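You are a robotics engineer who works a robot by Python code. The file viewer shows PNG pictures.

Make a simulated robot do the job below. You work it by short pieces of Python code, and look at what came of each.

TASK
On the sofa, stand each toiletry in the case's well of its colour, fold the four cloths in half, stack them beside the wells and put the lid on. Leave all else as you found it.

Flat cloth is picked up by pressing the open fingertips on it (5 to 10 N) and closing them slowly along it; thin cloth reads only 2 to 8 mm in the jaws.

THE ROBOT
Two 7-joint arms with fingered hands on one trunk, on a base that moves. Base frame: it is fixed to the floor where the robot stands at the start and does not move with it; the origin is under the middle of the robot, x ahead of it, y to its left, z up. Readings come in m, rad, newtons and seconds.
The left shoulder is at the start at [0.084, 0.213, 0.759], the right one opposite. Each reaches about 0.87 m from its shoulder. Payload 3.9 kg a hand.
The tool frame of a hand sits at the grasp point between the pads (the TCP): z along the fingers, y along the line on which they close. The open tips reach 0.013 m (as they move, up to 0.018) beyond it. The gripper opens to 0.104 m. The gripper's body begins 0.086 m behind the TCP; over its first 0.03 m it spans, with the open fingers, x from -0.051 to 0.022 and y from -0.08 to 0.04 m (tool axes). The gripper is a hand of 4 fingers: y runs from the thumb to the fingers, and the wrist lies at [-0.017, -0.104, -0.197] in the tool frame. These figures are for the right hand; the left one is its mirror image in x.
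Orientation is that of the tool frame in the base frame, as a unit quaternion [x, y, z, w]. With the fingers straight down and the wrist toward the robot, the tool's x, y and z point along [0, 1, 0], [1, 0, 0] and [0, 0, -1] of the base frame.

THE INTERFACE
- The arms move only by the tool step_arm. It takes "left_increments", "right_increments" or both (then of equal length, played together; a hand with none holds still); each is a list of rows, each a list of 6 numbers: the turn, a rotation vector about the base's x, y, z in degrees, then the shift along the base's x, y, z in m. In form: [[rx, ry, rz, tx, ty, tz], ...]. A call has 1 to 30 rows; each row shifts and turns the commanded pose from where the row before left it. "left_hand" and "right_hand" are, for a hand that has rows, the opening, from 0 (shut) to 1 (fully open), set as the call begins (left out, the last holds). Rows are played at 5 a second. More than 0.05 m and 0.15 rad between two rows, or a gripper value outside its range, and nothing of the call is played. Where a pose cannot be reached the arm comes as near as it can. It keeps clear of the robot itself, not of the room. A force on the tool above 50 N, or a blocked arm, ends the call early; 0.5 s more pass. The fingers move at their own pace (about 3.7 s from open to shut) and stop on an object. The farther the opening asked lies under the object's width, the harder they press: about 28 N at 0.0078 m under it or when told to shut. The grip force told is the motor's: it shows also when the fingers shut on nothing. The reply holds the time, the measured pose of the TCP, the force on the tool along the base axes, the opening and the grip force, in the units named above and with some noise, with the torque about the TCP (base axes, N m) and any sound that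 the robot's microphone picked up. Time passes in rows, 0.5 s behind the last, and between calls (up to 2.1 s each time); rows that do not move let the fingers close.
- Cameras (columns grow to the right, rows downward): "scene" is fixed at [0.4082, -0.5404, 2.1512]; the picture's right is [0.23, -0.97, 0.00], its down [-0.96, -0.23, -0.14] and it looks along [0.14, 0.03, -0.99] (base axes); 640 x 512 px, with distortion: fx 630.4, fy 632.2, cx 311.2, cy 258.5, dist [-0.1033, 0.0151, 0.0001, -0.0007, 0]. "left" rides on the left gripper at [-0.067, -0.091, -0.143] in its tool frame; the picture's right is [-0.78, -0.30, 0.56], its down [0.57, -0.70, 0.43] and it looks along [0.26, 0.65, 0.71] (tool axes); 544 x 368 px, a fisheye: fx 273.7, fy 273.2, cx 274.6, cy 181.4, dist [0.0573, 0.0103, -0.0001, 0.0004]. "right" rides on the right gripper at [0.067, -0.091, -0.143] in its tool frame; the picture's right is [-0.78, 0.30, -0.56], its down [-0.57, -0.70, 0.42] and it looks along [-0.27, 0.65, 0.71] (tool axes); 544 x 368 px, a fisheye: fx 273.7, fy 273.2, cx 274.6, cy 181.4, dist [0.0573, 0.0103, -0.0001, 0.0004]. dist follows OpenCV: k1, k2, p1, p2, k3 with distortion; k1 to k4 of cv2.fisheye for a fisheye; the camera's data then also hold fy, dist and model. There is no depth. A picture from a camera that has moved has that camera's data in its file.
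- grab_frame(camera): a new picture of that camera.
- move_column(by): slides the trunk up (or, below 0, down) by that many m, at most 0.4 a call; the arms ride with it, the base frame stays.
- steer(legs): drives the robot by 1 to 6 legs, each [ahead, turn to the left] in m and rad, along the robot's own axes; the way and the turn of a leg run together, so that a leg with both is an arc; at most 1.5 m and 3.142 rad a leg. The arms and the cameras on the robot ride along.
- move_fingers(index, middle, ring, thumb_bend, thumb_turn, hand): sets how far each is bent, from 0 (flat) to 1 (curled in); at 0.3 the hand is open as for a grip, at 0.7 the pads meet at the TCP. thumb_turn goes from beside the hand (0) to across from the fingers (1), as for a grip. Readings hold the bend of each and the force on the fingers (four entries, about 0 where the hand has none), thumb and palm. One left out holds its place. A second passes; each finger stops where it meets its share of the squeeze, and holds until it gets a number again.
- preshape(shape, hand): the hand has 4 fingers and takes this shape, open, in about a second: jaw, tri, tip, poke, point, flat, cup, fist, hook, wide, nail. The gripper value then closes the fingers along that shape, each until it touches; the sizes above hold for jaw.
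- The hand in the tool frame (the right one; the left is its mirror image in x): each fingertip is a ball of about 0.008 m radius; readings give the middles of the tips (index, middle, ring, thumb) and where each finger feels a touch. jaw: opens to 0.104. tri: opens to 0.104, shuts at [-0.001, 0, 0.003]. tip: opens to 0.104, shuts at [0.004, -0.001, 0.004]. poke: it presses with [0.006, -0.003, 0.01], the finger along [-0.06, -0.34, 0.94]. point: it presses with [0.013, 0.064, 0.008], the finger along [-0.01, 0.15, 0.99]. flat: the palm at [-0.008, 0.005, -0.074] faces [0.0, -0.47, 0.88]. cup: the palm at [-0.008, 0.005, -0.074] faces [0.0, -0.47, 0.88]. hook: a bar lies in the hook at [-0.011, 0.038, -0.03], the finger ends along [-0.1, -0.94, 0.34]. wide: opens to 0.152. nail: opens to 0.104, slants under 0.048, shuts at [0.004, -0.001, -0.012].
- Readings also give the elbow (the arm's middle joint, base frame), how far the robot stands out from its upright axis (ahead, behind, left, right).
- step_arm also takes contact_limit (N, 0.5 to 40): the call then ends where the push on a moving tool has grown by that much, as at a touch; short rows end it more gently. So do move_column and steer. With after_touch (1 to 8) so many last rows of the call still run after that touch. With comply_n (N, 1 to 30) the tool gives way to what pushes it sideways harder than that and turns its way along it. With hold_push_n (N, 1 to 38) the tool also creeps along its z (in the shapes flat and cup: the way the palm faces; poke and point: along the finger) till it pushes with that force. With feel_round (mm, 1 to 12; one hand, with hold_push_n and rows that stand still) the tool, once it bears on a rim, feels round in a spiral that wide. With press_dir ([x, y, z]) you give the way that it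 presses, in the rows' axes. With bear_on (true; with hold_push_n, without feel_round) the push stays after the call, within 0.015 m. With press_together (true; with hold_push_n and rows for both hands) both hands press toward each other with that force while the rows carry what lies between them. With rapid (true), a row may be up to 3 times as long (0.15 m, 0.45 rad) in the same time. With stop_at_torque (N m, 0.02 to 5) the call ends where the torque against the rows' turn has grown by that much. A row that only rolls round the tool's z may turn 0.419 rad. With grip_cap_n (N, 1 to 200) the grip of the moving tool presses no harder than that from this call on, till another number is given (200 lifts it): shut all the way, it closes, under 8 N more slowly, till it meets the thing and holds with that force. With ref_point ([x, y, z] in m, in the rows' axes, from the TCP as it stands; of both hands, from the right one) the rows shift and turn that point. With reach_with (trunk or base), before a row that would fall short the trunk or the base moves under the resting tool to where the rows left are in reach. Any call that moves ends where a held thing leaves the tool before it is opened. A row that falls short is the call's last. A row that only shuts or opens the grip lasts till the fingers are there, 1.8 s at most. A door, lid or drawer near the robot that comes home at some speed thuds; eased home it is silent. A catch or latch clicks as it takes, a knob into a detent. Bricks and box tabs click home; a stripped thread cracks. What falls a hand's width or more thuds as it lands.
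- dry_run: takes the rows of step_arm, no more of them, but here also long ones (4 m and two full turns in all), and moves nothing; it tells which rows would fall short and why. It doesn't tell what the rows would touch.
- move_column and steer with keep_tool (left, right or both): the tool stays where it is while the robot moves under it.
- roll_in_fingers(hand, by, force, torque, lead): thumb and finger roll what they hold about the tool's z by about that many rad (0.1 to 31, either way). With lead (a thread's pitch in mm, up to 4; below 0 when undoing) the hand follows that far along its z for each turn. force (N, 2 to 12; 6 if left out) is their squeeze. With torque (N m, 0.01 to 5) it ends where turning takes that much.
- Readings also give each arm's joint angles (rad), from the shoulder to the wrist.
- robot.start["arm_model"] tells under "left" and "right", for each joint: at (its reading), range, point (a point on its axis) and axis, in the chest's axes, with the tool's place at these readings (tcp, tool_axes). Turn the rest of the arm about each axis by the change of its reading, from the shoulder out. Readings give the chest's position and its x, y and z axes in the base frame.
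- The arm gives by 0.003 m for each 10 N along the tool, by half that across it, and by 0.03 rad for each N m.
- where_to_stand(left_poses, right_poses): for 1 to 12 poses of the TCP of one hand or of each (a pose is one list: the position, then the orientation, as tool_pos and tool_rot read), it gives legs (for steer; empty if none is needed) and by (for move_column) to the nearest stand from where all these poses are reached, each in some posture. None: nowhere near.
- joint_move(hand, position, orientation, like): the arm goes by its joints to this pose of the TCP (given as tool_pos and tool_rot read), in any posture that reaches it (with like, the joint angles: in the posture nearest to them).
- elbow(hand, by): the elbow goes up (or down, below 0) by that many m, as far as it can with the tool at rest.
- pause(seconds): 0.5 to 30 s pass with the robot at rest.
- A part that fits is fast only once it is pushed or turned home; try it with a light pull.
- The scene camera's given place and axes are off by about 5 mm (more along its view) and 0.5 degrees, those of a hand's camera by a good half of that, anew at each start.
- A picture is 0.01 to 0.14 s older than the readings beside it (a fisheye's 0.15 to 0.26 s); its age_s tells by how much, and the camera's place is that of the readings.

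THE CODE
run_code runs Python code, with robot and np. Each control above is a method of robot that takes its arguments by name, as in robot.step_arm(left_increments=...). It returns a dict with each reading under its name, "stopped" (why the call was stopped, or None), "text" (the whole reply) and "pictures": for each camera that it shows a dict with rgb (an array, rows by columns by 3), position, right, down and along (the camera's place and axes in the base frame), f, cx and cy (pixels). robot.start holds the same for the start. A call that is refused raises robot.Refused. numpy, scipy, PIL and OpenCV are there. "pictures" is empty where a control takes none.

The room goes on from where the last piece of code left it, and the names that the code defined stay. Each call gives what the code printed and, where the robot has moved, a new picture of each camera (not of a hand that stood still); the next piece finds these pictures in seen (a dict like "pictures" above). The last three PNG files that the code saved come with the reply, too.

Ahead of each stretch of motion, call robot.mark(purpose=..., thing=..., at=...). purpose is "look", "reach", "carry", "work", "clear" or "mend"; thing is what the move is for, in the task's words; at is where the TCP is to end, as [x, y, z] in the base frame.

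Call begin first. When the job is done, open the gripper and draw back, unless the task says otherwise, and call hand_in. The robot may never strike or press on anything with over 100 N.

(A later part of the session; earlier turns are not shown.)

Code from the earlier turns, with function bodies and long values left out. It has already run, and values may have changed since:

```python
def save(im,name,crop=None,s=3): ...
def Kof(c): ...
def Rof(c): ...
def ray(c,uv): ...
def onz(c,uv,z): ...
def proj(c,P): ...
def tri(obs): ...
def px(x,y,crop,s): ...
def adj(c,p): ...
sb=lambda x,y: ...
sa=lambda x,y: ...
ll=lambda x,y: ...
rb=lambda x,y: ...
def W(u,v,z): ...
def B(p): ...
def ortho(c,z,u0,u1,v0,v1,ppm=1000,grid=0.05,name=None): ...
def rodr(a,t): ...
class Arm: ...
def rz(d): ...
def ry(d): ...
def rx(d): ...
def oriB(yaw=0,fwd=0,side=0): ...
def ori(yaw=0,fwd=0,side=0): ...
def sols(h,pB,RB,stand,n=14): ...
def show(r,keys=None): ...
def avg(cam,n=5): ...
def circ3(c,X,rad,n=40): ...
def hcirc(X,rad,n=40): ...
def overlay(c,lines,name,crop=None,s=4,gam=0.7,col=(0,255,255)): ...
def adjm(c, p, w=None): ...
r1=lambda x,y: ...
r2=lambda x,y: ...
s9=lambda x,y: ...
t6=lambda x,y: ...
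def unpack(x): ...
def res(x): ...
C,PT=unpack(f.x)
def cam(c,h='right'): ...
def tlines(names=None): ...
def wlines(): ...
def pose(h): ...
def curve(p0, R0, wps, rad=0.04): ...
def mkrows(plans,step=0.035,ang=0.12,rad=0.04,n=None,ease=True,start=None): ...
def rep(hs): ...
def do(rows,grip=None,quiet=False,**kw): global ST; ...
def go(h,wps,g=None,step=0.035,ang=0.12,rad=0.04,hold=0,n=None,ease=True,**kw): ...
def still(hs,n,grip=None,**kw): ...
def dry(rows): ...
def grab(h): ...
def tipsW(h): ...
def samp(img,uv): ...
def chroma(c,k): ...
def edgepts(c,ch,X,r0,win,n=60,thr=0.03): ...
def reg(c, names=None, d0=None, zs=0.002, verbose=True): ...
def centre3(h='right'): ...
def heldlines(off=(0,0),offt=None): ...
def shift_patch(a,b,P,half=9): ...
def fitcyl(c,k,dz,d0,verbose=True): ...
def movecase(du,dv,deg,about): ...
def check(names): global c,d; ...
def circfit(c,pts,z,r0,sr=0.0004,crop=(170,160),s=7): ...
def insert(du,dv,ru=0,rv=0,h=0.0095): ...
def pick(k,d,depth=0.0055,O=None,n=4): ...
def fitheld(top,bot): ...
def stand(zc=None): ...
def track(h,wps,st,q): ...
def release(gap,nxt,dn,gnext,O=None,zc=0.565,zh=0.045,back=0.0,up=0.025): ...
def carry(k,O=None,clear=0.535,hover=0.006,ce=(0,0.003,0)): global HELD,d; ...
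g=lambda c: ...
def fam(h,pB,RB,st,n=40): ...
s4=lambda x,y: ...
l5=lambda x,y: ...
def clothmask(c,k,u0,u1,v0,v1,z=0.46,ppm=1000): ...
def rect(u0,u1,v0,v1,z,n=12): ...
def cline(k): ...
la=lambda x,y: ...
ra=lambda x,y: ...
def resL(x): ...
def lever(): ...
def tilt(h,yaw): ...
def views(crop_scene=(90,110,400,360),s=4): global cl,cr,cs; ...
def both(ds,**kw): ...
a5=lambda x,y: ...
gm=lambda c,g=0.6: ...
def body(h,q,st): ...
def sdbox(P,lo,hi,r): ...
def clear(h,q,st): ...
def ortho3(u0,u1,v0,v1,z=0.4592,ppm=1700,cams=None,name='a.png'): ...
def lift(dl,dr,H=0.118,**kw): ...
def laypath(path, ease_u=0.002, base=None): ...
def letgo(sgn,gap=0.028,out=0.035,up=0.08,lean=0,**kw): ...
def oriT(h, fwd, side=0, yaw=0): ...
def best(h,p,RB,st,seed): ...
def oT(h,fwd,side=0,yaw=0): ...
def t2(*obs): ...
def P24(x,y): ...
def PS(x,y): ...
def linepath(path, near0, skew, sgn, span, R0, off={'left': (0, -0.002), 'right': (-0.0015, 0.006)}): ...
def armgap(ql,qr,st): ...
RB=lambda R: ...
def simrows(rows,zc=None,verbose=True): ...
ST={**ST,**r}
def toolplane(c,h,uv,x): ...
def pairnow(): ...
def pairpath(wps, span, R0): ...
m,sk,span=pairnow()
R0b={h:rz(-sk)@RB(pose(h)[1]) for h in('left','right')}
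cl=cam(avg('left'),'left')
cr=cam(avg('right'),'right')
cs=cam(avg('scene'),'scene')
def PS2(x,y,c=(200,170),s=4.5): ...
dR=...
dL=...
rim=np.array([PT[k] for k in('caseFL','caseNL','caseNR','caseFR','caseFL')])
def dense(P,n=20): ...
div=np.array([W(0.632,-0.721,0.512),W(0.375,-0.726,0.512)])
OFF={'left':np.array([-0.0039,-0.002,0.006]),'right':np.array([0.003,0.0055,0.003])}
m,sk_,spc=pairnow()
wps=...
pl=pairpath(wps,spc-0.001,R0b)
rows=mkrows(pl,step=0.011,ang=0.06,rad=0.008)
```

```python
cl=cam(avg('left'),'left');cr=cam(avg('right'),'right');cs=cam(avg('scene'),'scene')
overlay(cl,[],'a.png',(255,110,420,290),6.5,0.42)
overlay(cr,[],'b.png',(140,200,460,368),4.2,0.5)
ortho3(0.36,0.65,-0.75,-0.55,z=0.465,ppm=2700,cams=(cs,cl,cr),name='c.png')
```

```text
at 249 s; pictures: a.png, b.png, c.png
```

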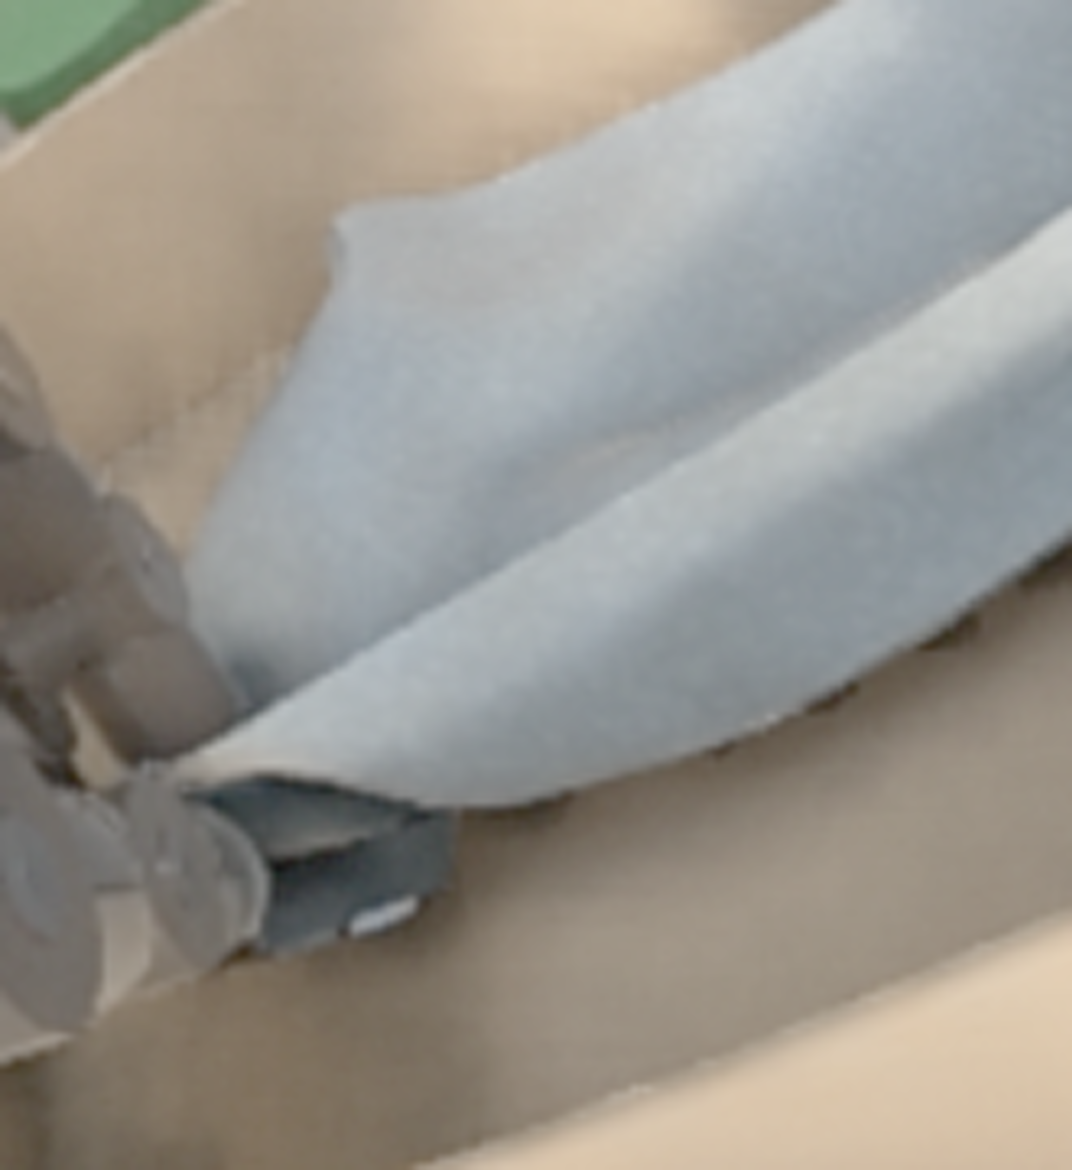

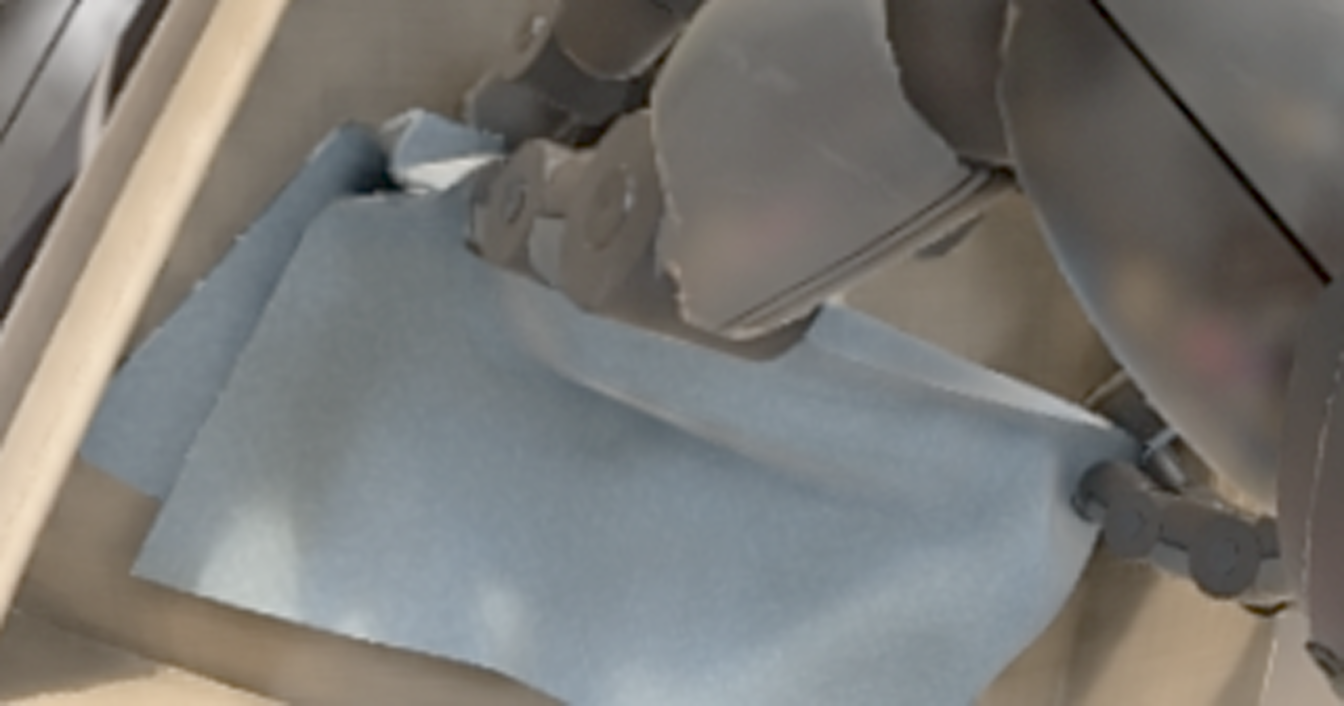

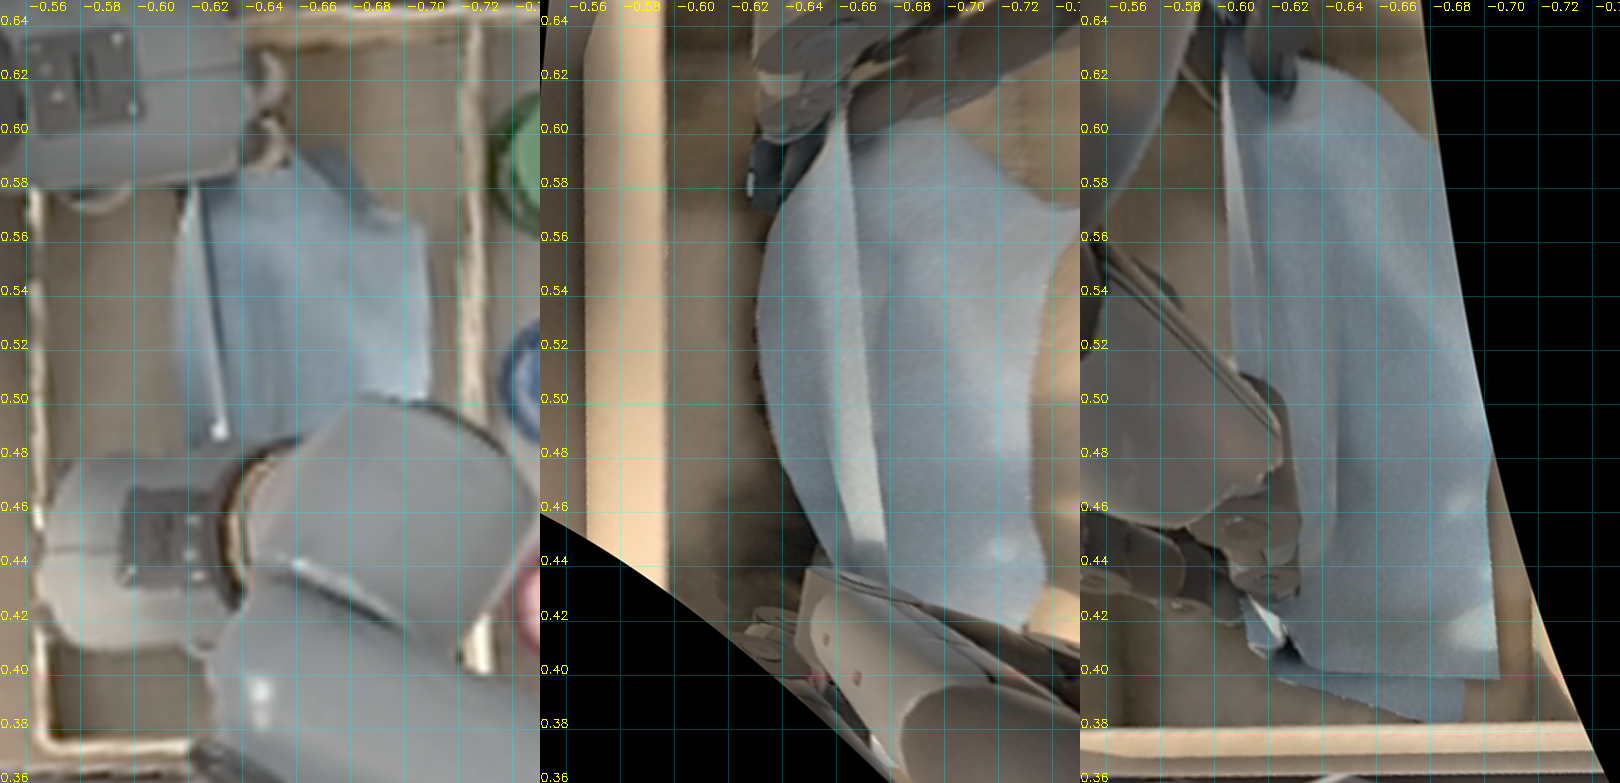

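```python
def pairpath2(wps,R0):
    # (mid u, mid v, z, span, lean, near fwd tilt, far yaw, near yaw[, skew])
    plans={'left':[],'right':[]}
    for w in wps:
        u,v,z,span,lean,ft,fy,ny=w[:8];sk=w[8] if len(w)>8 else 0
        a=np.array([np.cos(np.radians(sk)),np.sin(np.radians(sk)),0])
        for h,s in(('left',1),('right',-1)):
            p=np.array([u,v,z])+s*a*span/2+OFF[h]
            plans[h].append((W(*p),rz(6.2+sk)@rx(lean)@(ry(-ft)@rz(ny) if h=='right' else rz(fy))@R0[h]))
    return plans
s0=spc-0.001
pl=pairpath2([(0.505,-0.635,0.535,s0-0.0005,-9,-5,-10,0),(0.505,-0.66,0.575,s0-0.002,-4,-5,-24,0),(0.505,-0.672,0.605,s0-0.003,0,-5,-35,0)],R0b)
rows=mkrows(pl,step=0.016,ang=0.08,rad=0.02);print(len(rows['left']));simrows(rows);dry(rows)
robot.mark(purpose="mend",thing="blue cloth",at=list(map(float,pl['left'][-1][0])))
do(rows)
views((200,170,460,380),4.5)
```

```text
10
max err 0.0003 left clr (0.153, 'upper') right clr (0.216, 'upper') gap ((0.07, ('cam', 'hand')), 0) q end [ 1.38 -0.06 -1.16  0.93  1.71 -1.07 -0.96] [ 0.56  1.97 -0.95  2.42  2.3  -0.7  -1.25]
every row is in reach
left fingertips at the last pose, as now bent (base frame): [[0.644, -0.612, 0.608], [0.664, -0.613, 0.607], [0.681, -0.609, 0.677], [0.657, -0.598, 0.608]]
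right fingertips at the last pose, as now bent (base frame): [[0.486, -0.616, 0.604], [0.504, -0.618, 0.605], [0.524, -0.621, 0.673], [0.493, -0.631, 0.605]]
t 251.4 stopped None ["left joints allow a turn about the tool's z of: [0.175, -2.094]", "right joints allow a turn about the tool's z of: [0.175, -1.745]"]
  left B [ 0.5846 -0.6737  0.6107] F [-0.6, 0.2, 0.4] gap 0.0 grip 13.4 ff [0.0, 0.0, 0.1, 0.1, 0.1, 0.1] q [1.408, -0.051, -1.197, 0.923, 1.77, -1.056, -0.969] elb [ 0.43 -0.29  0.86]
  right B [ 0.4237 -0.6667  0.6082] F [0.8, 0.5, -0.6] gap 0.0 grip 12.6 ff [0.1, 0.0, 0.0, 0.1, 0.0, 0.0] q [0.555, 1.981, -0.942, 2.424, 2.299, -0.686, -1.248] elb [ 0.18 -0.9   1.01]
at 252 s; pictures: scene, right, left, a.png, b.png, c.png
```

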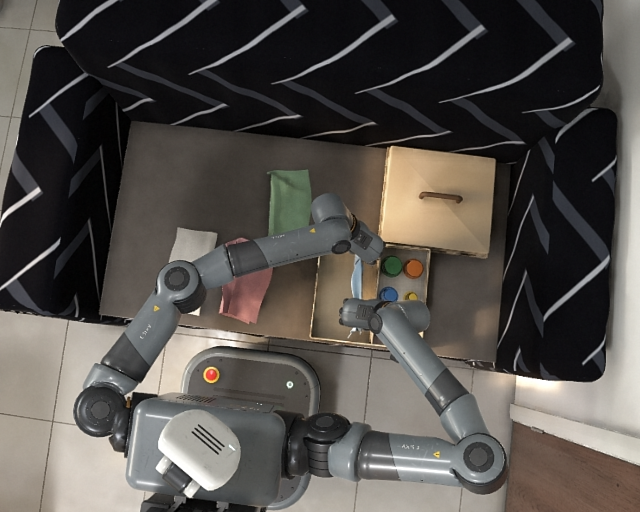

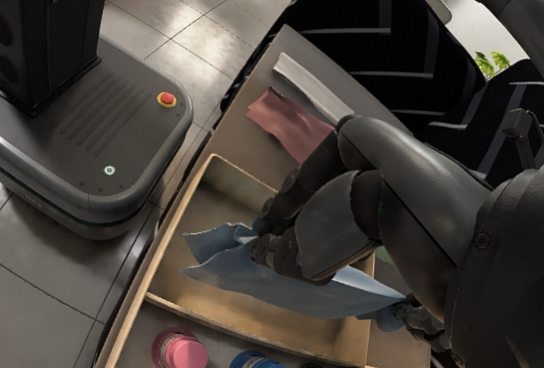

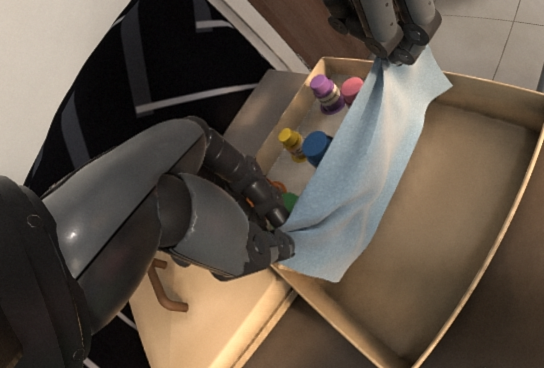

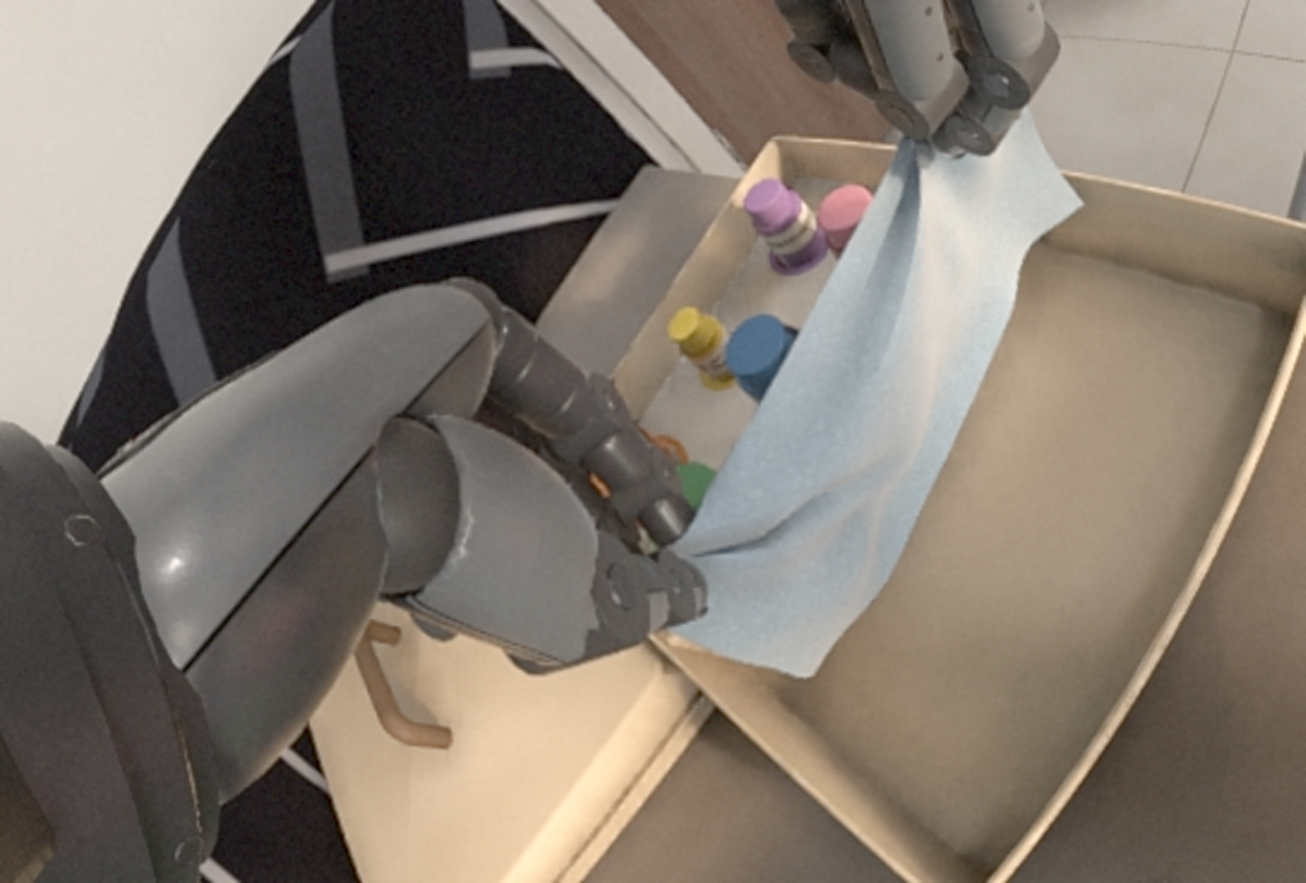

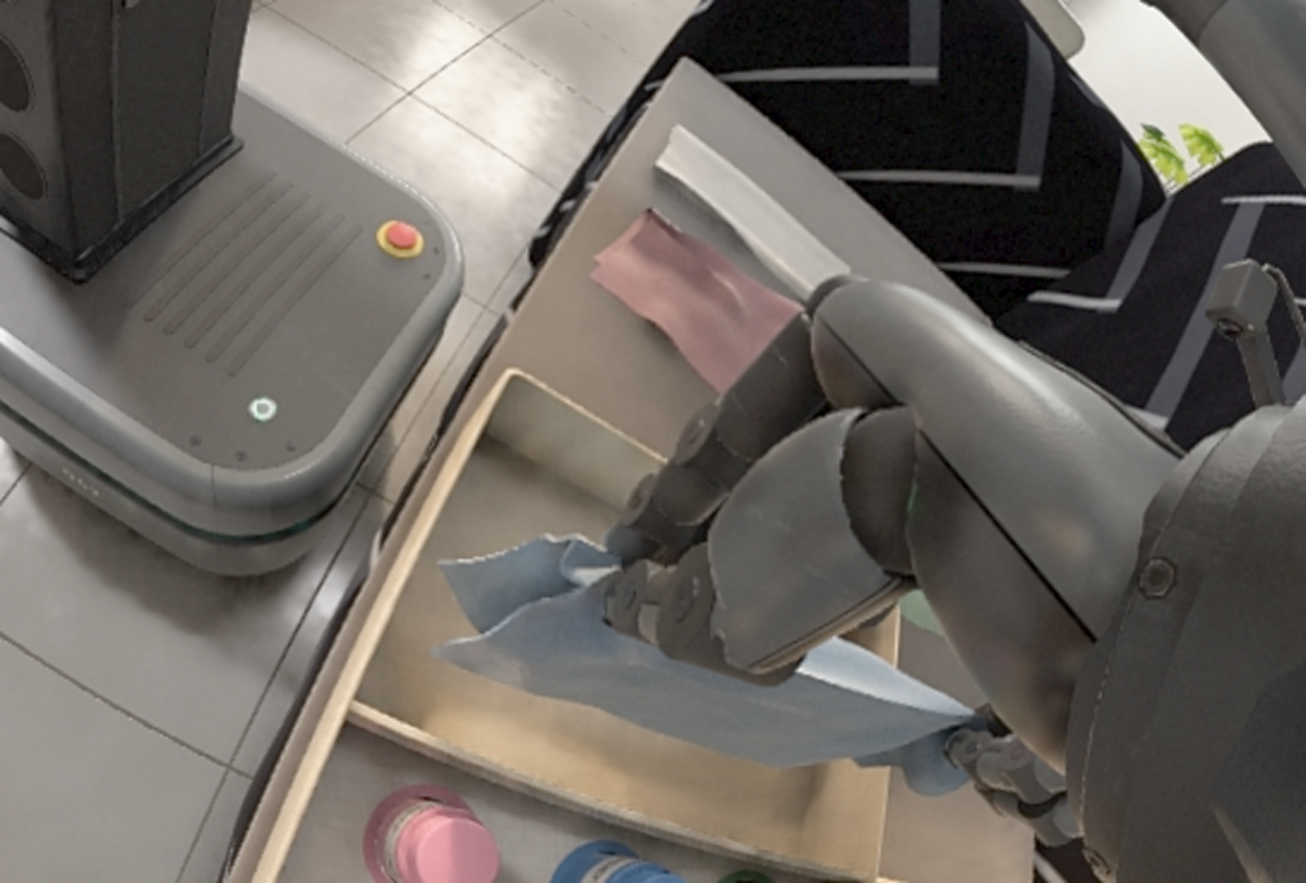

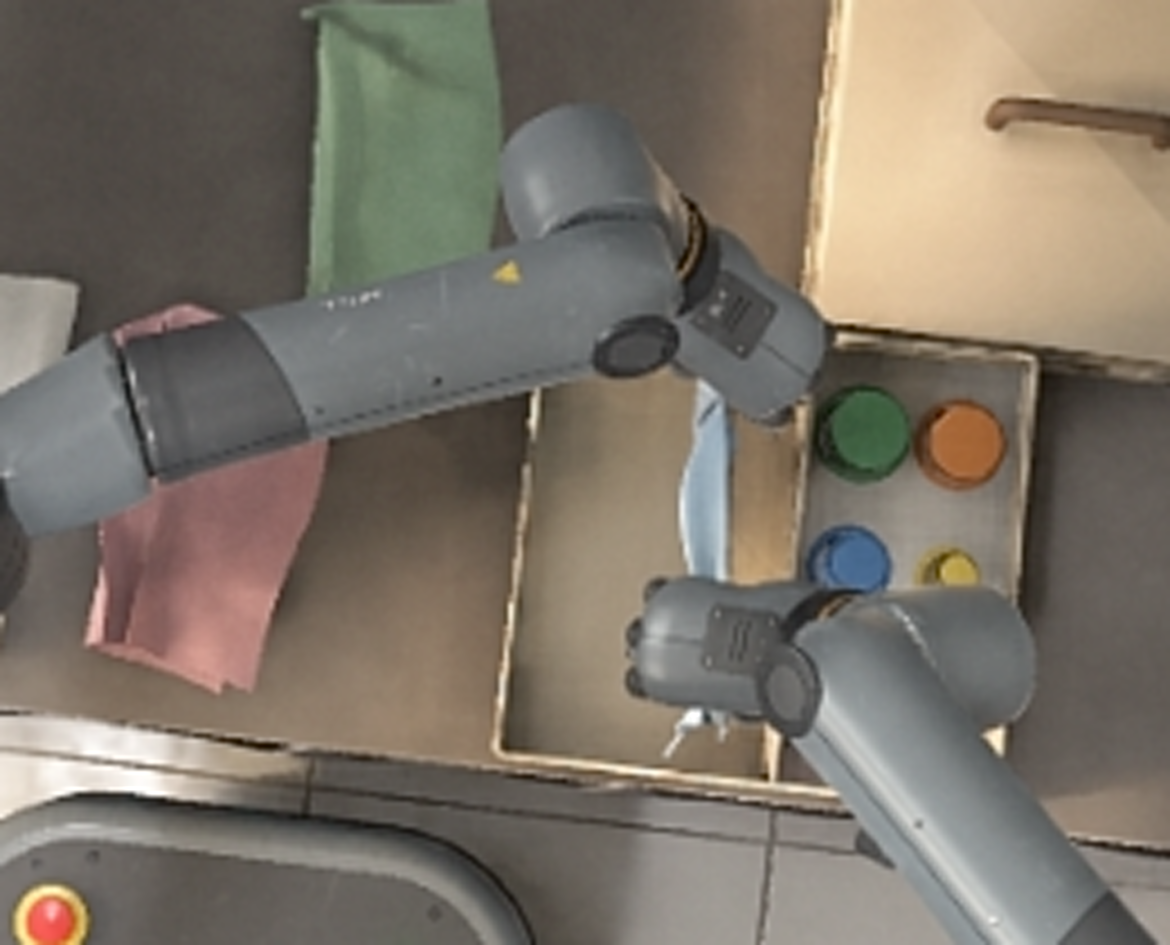

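```python
cl=cam(avg('left'),'left');cr=cam(avg('right'),'right');cs=cam(avg('scene'),'scene')
try: dR=reg(cr,['pink','blue'],W(*OFF['right']))
except Exception as e: print(e)
try: dL=reg(cl,['blue','purple','yellow'],W(*OFF['left']))
except Exception as e: print(e)
def sh(c,d): return {**c,'position':np.array(c['position'])-d}
clm,crm=sh(cl,dL),sh(cr,dR)
print('NL',t2((crm,P24(439,562)),(cs,PS2(668,755)),(clm,P24(1083,204))))
print('NR',t2((crm,P24(433,653)),(cs,PS2(724,740))))
print('F',t2((crm,P24(855,762)),(clm,P24(810,676))))
print('TCP',B(pose('left')[0]-dL),B(pose('right')[0]-dR))
overlay(cl,[],'a.png',(260,30,470,300),4,0.6)
overlay(cr,[],'b.png',(160,200,460,368),4.5,0.5)
```

```text
offset B mm [2.7988 5.6553 3.5572] dr -0.02 {'pink': (32, 0.09, 0.11), 'blue': (20, -0.28, 0.33)}
offset B mm [-4.529  -0.5816  6.096 ] dr 0.09 {'yellow': (15, 0.03, 0.36)}
NL (array([ 0.3833, -0.6641,  0.5087]), [0.0013, 0.0012, 0.0003])
NR (array([ 0.3959, -0.6956,  0.5046]), [0.001, 0.001])
F (array([ 0.6081, -0.6647,  0.5114]), [0.005, 0.005])
TCP [ 0.5891 -0.6731  0.6046] [ 0.4209 -0.6723  0.6046]
at 252 s; pictures: a.png, b.png
```

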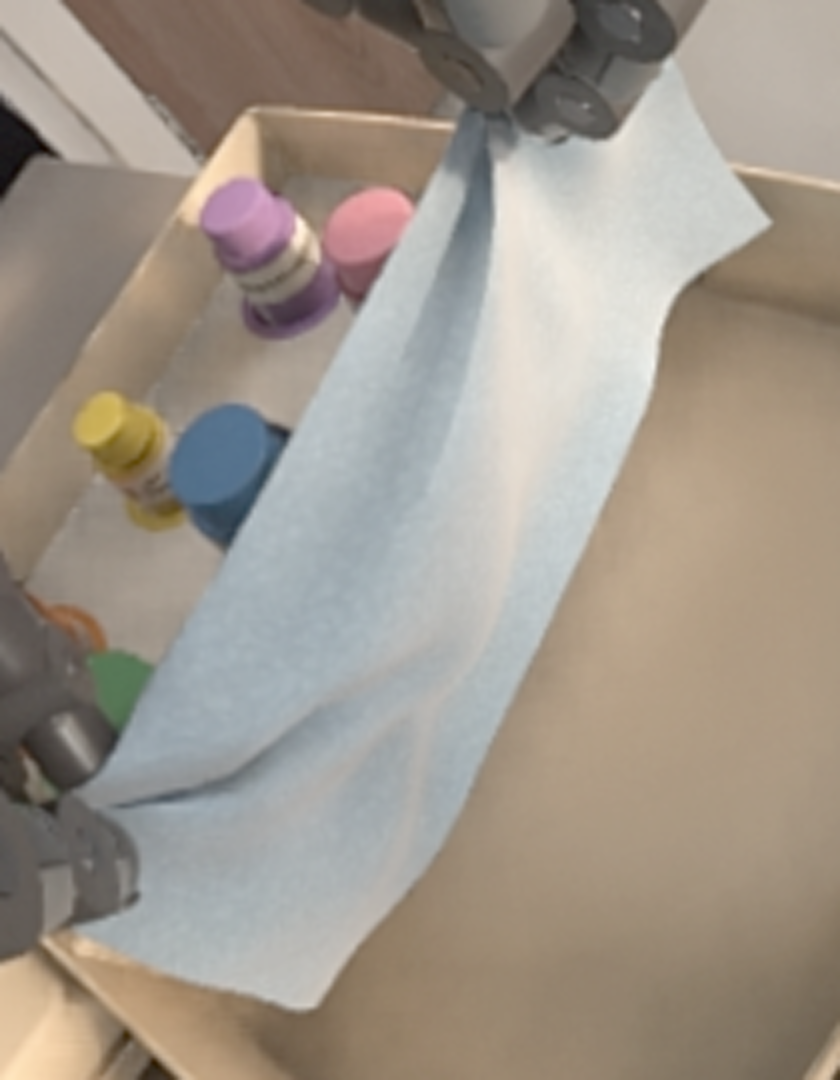

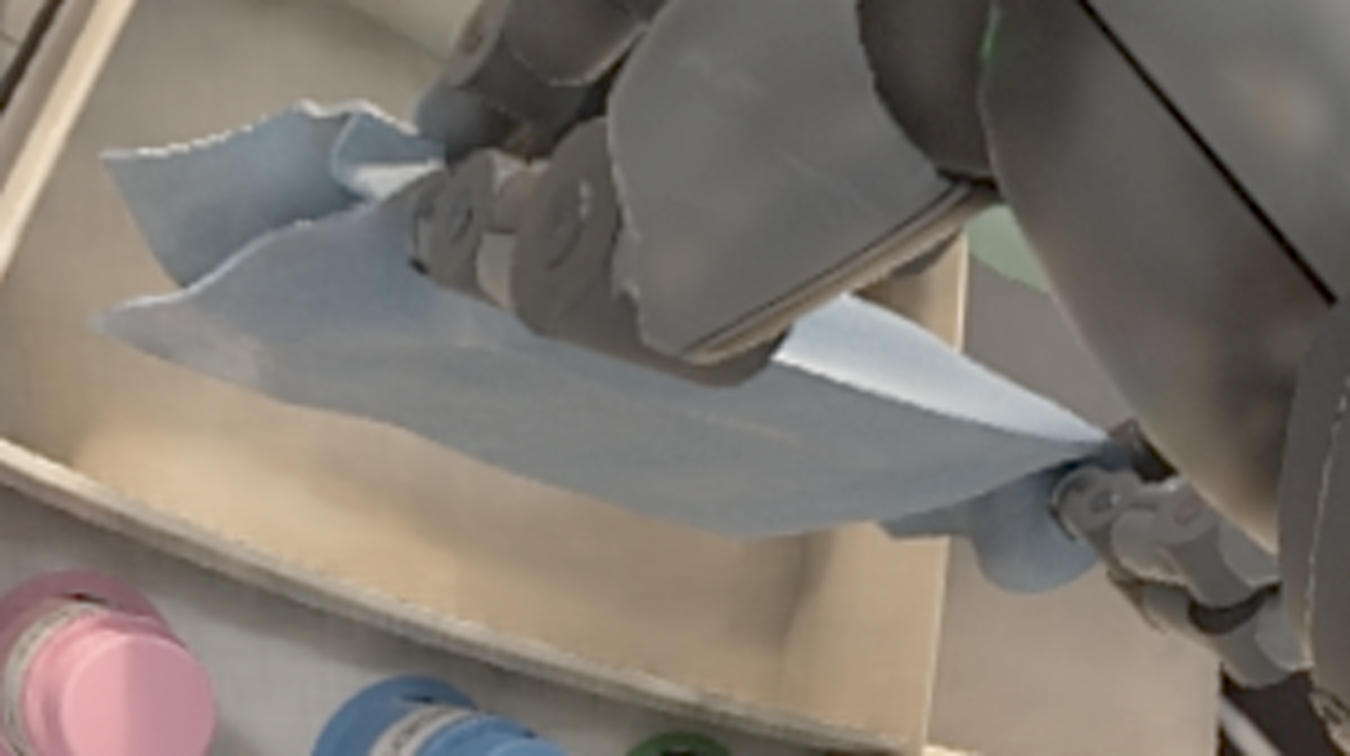

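```python
OFF={'left':np.array([-0.0045,-0.001,0.006]),'right':np.array([0.003,0.0055,0.003])}
s1=s0-0.003
pl=pairpath2([(0.512,-0.70,0.585,s1,-1,-5,-35,0),(0.513,-0.711,0.567,s1,-4,-5,-35,0),(0.511,-0.682,0.552,s1,-8,-5,-35,0),(0.508,-0.65,0.529,s1,-11,-5,-35,0),(0.506,-0.621,0.498,s1,-12,-5,-35,0)],R0b)
rows=mkrows(pl,step=0.011,ang=0.06,rad=0.008);print(len(rows['left']));simrows(rows);dry(rows)
robot.mark(purpose="carry",thing="blue cloth",at=list(map(float,pl['left'][-1][0])))
do(rows)
views((200,170,460,380),4.5)
```

```text
17
max err 0.0023 left clr (0.199, 'upper') right clr (0.21, 'upper') gap ((0.088, ('hand', 'hand')), 4) q end [ 0.94  0.03 -0.98  1.05  1.51 -1.01 -1.25] [ 0.44  1.53 -1.12  2.4   1.24 -0.73 -0.52]
left hand would fall short: row 4, 5 (row 4: the arm would meet the robot's body; short by 0.007 m and 0.0 rad; another posture of the arm reaches the last pose; with reach_with the robot looks for a place from which the rows are in reach)
left fingertips at the last pose, as now bent (base frame): [[0.64, -0.563, 0.502], [0.66, -0.562, 0.502], [0.675, -0.544, 0.57], [0.652, -0.548, 0.5]]
right fingertips at the last pose, as now bent (base frame): [[0.481, -0.566, 0.498], [0.499, -0.568, 0.498], [0.518, -0.557, 0.566], [0.489, -0.581, 0.501]]
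t 252.9 stopped None ["left hand out of reach, approached as far as the arm can: row 4 (row 4: the arm would meet the robot's body; short by 0.007 m and 0.0 rad)", "left joints allow a turn about the tool's z of: [0.0, -0.524]", "right joints allow a turn about the tool's z of: [0.524, -2.793]"]
  left B [ 0.5907 -0.6967  0.5935] F [-1.1, -0.3, 0.3] gap 0.0 grip 13.2 ff [0.1, 0.0, 0.1, 0.0, 0.0, 0.0] q [1.484, -0.225, -1.227, 0.6, 1.906, -1.035, -1.133] elb [ 0.41 -0.34  0.87]
  right B [ 0.4298 -0.6961  0.586 ] F [0.7, 0.4, -0.4] gap 0.0 grip 13.2 ff [0.1, 0.1, 0.0, 0.0, 0.1, 0.0] q [0.527, 1.936, -0.976, 2.325, 2.293, -0.724, -1.337] elb [ 0.18 -0.9   1.  ]
at 253 s; pictures: scene, right, left, a.png, b.png, c.png
```

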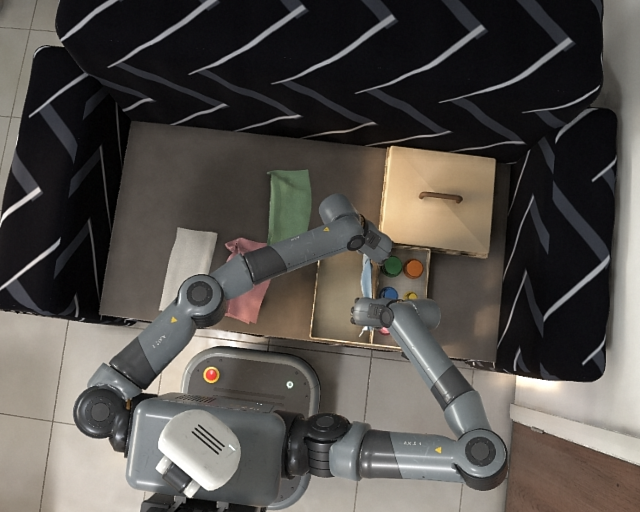

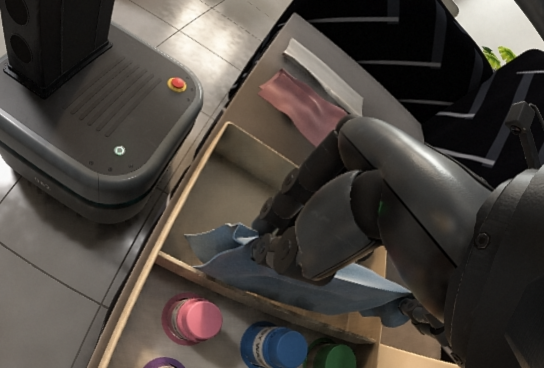

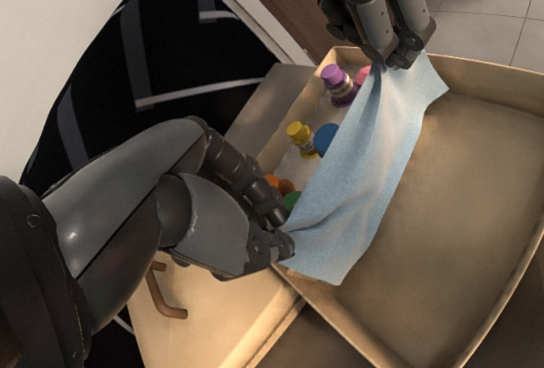

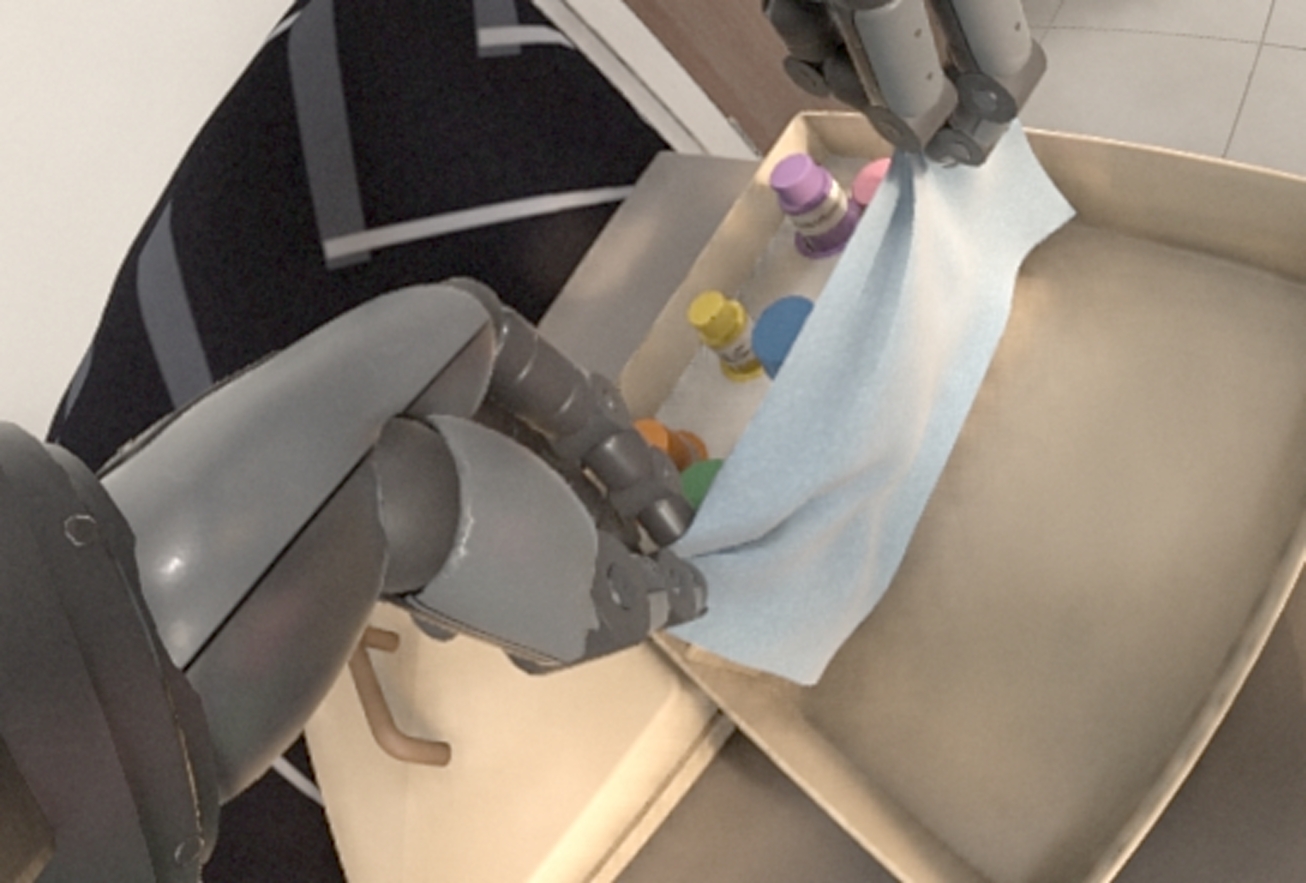

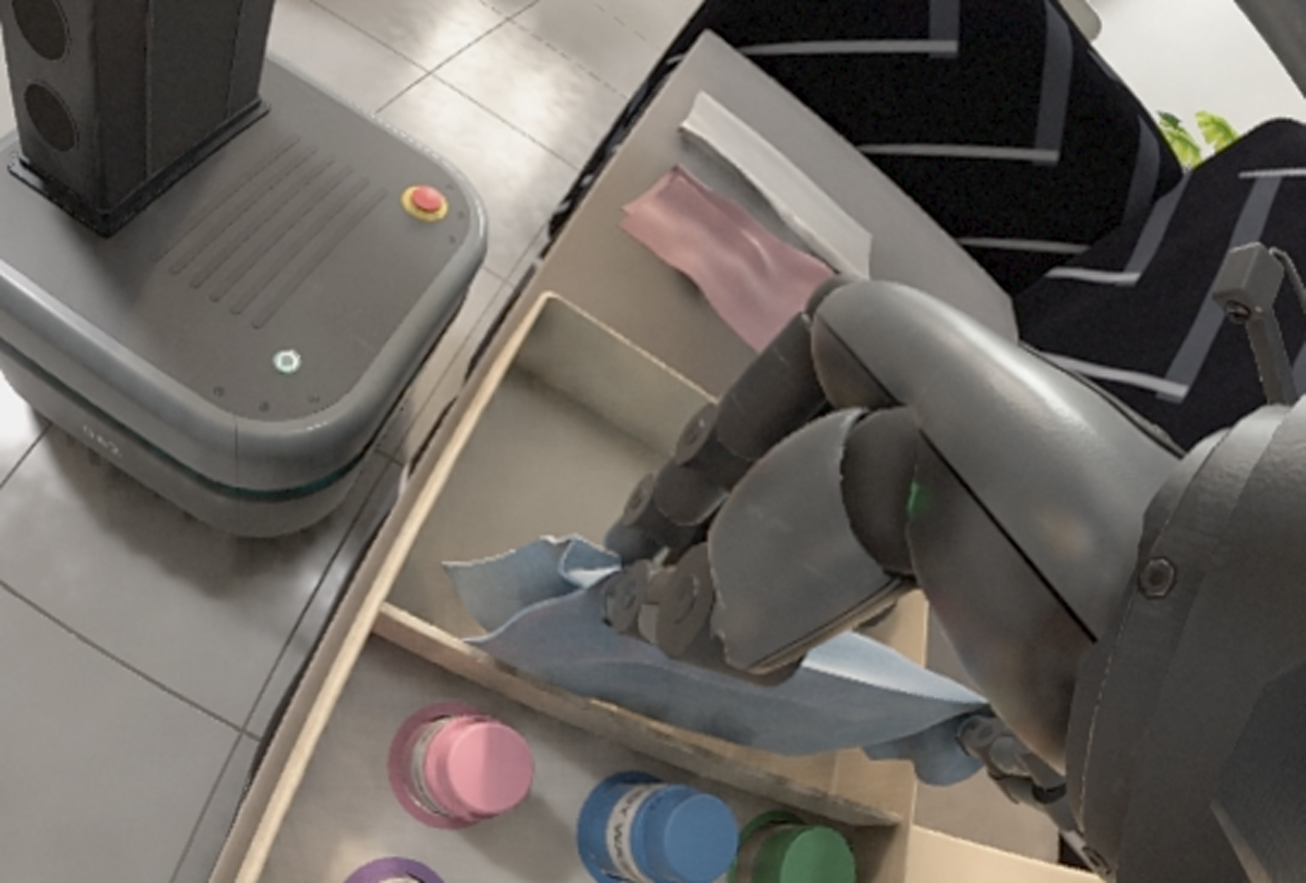

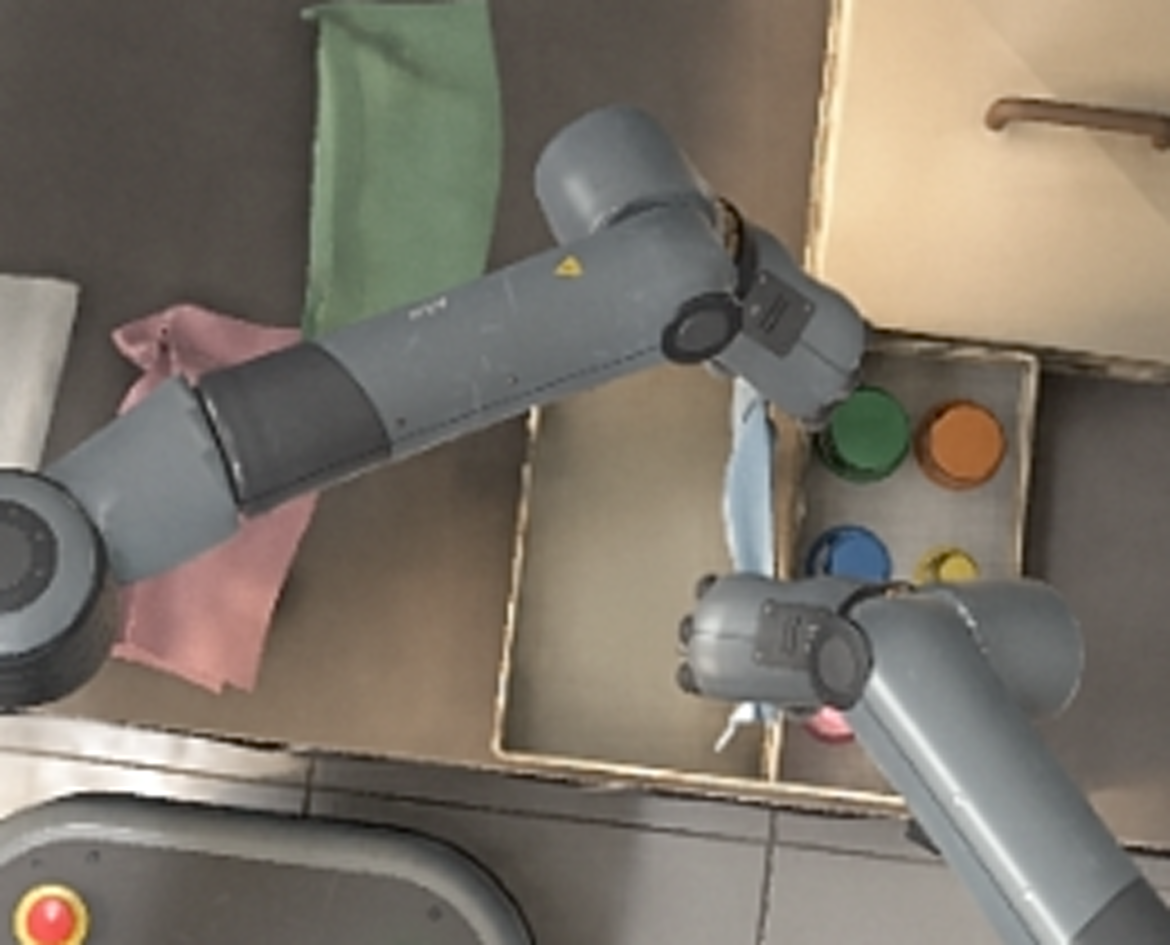

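```python
def okrun(rows,grip=None,**kw):
    t=robot.dry_run(**{h+'_increments':v for h,v in rows.items()})['text']
    if not t.startswith('every row is in reach'): print('NOT RUN:',t);return None
    return do(rows,grip,**kw)
pl=pairpath2([(0.512,-0.704,0.567,s1,-7,-5,-35,0),(0.511,-0.68,0.552,s1,-9,-5,-35,0),(0.508,-0.65,0.529,s1,-11,-5,-35,0),(0.506,-0.621,0.498,s1,-12,-5,-35,0)],R0b)
rows=mkrows(pl,step=0.011,ang=0.06,rad=0.008);print(len(rows['left']));simrows(rows);dry(rows)
for h in pl: print(h,B(pl[h][-1][0]),(pl[h][-1][0]+np.array(ST[h+'_fingertips'])@pl[h][-1][1].T).round(3))
```

```text
13
max err 0.0002 left clr (0.203, 'upper') right clr (0.21, 'upper') gap ((0.089, ('hand', 'hand')), 0) q end [ 1.16  0.12 -1.29  1.04  1.92 -0.81 -1.3 ] [ 0.43  1.52 -1.11  2.4   1.24 -0.74 -0.52]
every row is in reach
left fingertips at the last pose, as now bent (base frame): [[0.64, -0.563, 0.502], [0.66, -0.562, 0.501], [0.674, -0.544, 0.57], [0.652, -0.549, 0.5]]
right fingertips at the last pose, as now bent (base frame): [[0.482, -0.565, 0.498], [0.5, -0.567, 0.498], [0.519, -0.556, 0.566], [0.489, -0.58, 0.501]]
left [ 0.5859 -0.622   0.504 ] [[ 0.64  -0.562  0.502]
 [ 0.66  -0.563  0.502]
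 [ 0.674 -0.543  0.57 ]
 [ 0.651 -0.549  0.5  ]]
right [ 0.4246 -0.6155  0.501 ] [[ 0.482 -0.566  0.498]
 [ 0.5   -0.567  0.499]
 [ 0.519 -0.556  0.566]
 [ 0.489 -0.58   0.501]]
at 253 s; pictures: scene
```

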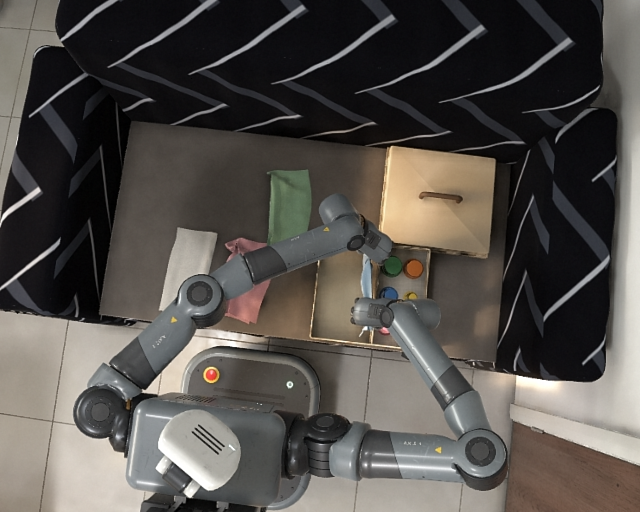

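```python
okrun(rows)
views((200,170,460,380),4.5)
```

```text
t 256.5 stopped None ["left joints allow a turn about the tool's z of: [0.349, -0.349]", "right joints allow a turn about the tool's z of: [3.142, -3.84]"]
  left B [ 0.5861 -0.6221  0.5044] F [-0.1, 0.0, 0.1] gap 0.0 grip 13.0 ff [0.0, 0.0, 0.0, 0.0, 0.1, 0.1] q [1.173, 0.122, -1.323, 1.037, 1.962, -0.794, -1.314] elb [ 0.43 -0.23  0.8 ]
  right B [ 0.4246 -0.6149  0.5011] F [0.4, 0.3, -0.3] gap 0.0 grip 13.1 ff [0.0, 0.0, 0.0, 0.0, 0.0, 0.0] q [0.464, 1.525, -1.147, 2.396, 1.241, -0.724, -0.51] elb [ 0.23 -0.91  0.89]
at 256 s; pictures: scene, right, left, a.png, b.png, c.png
```

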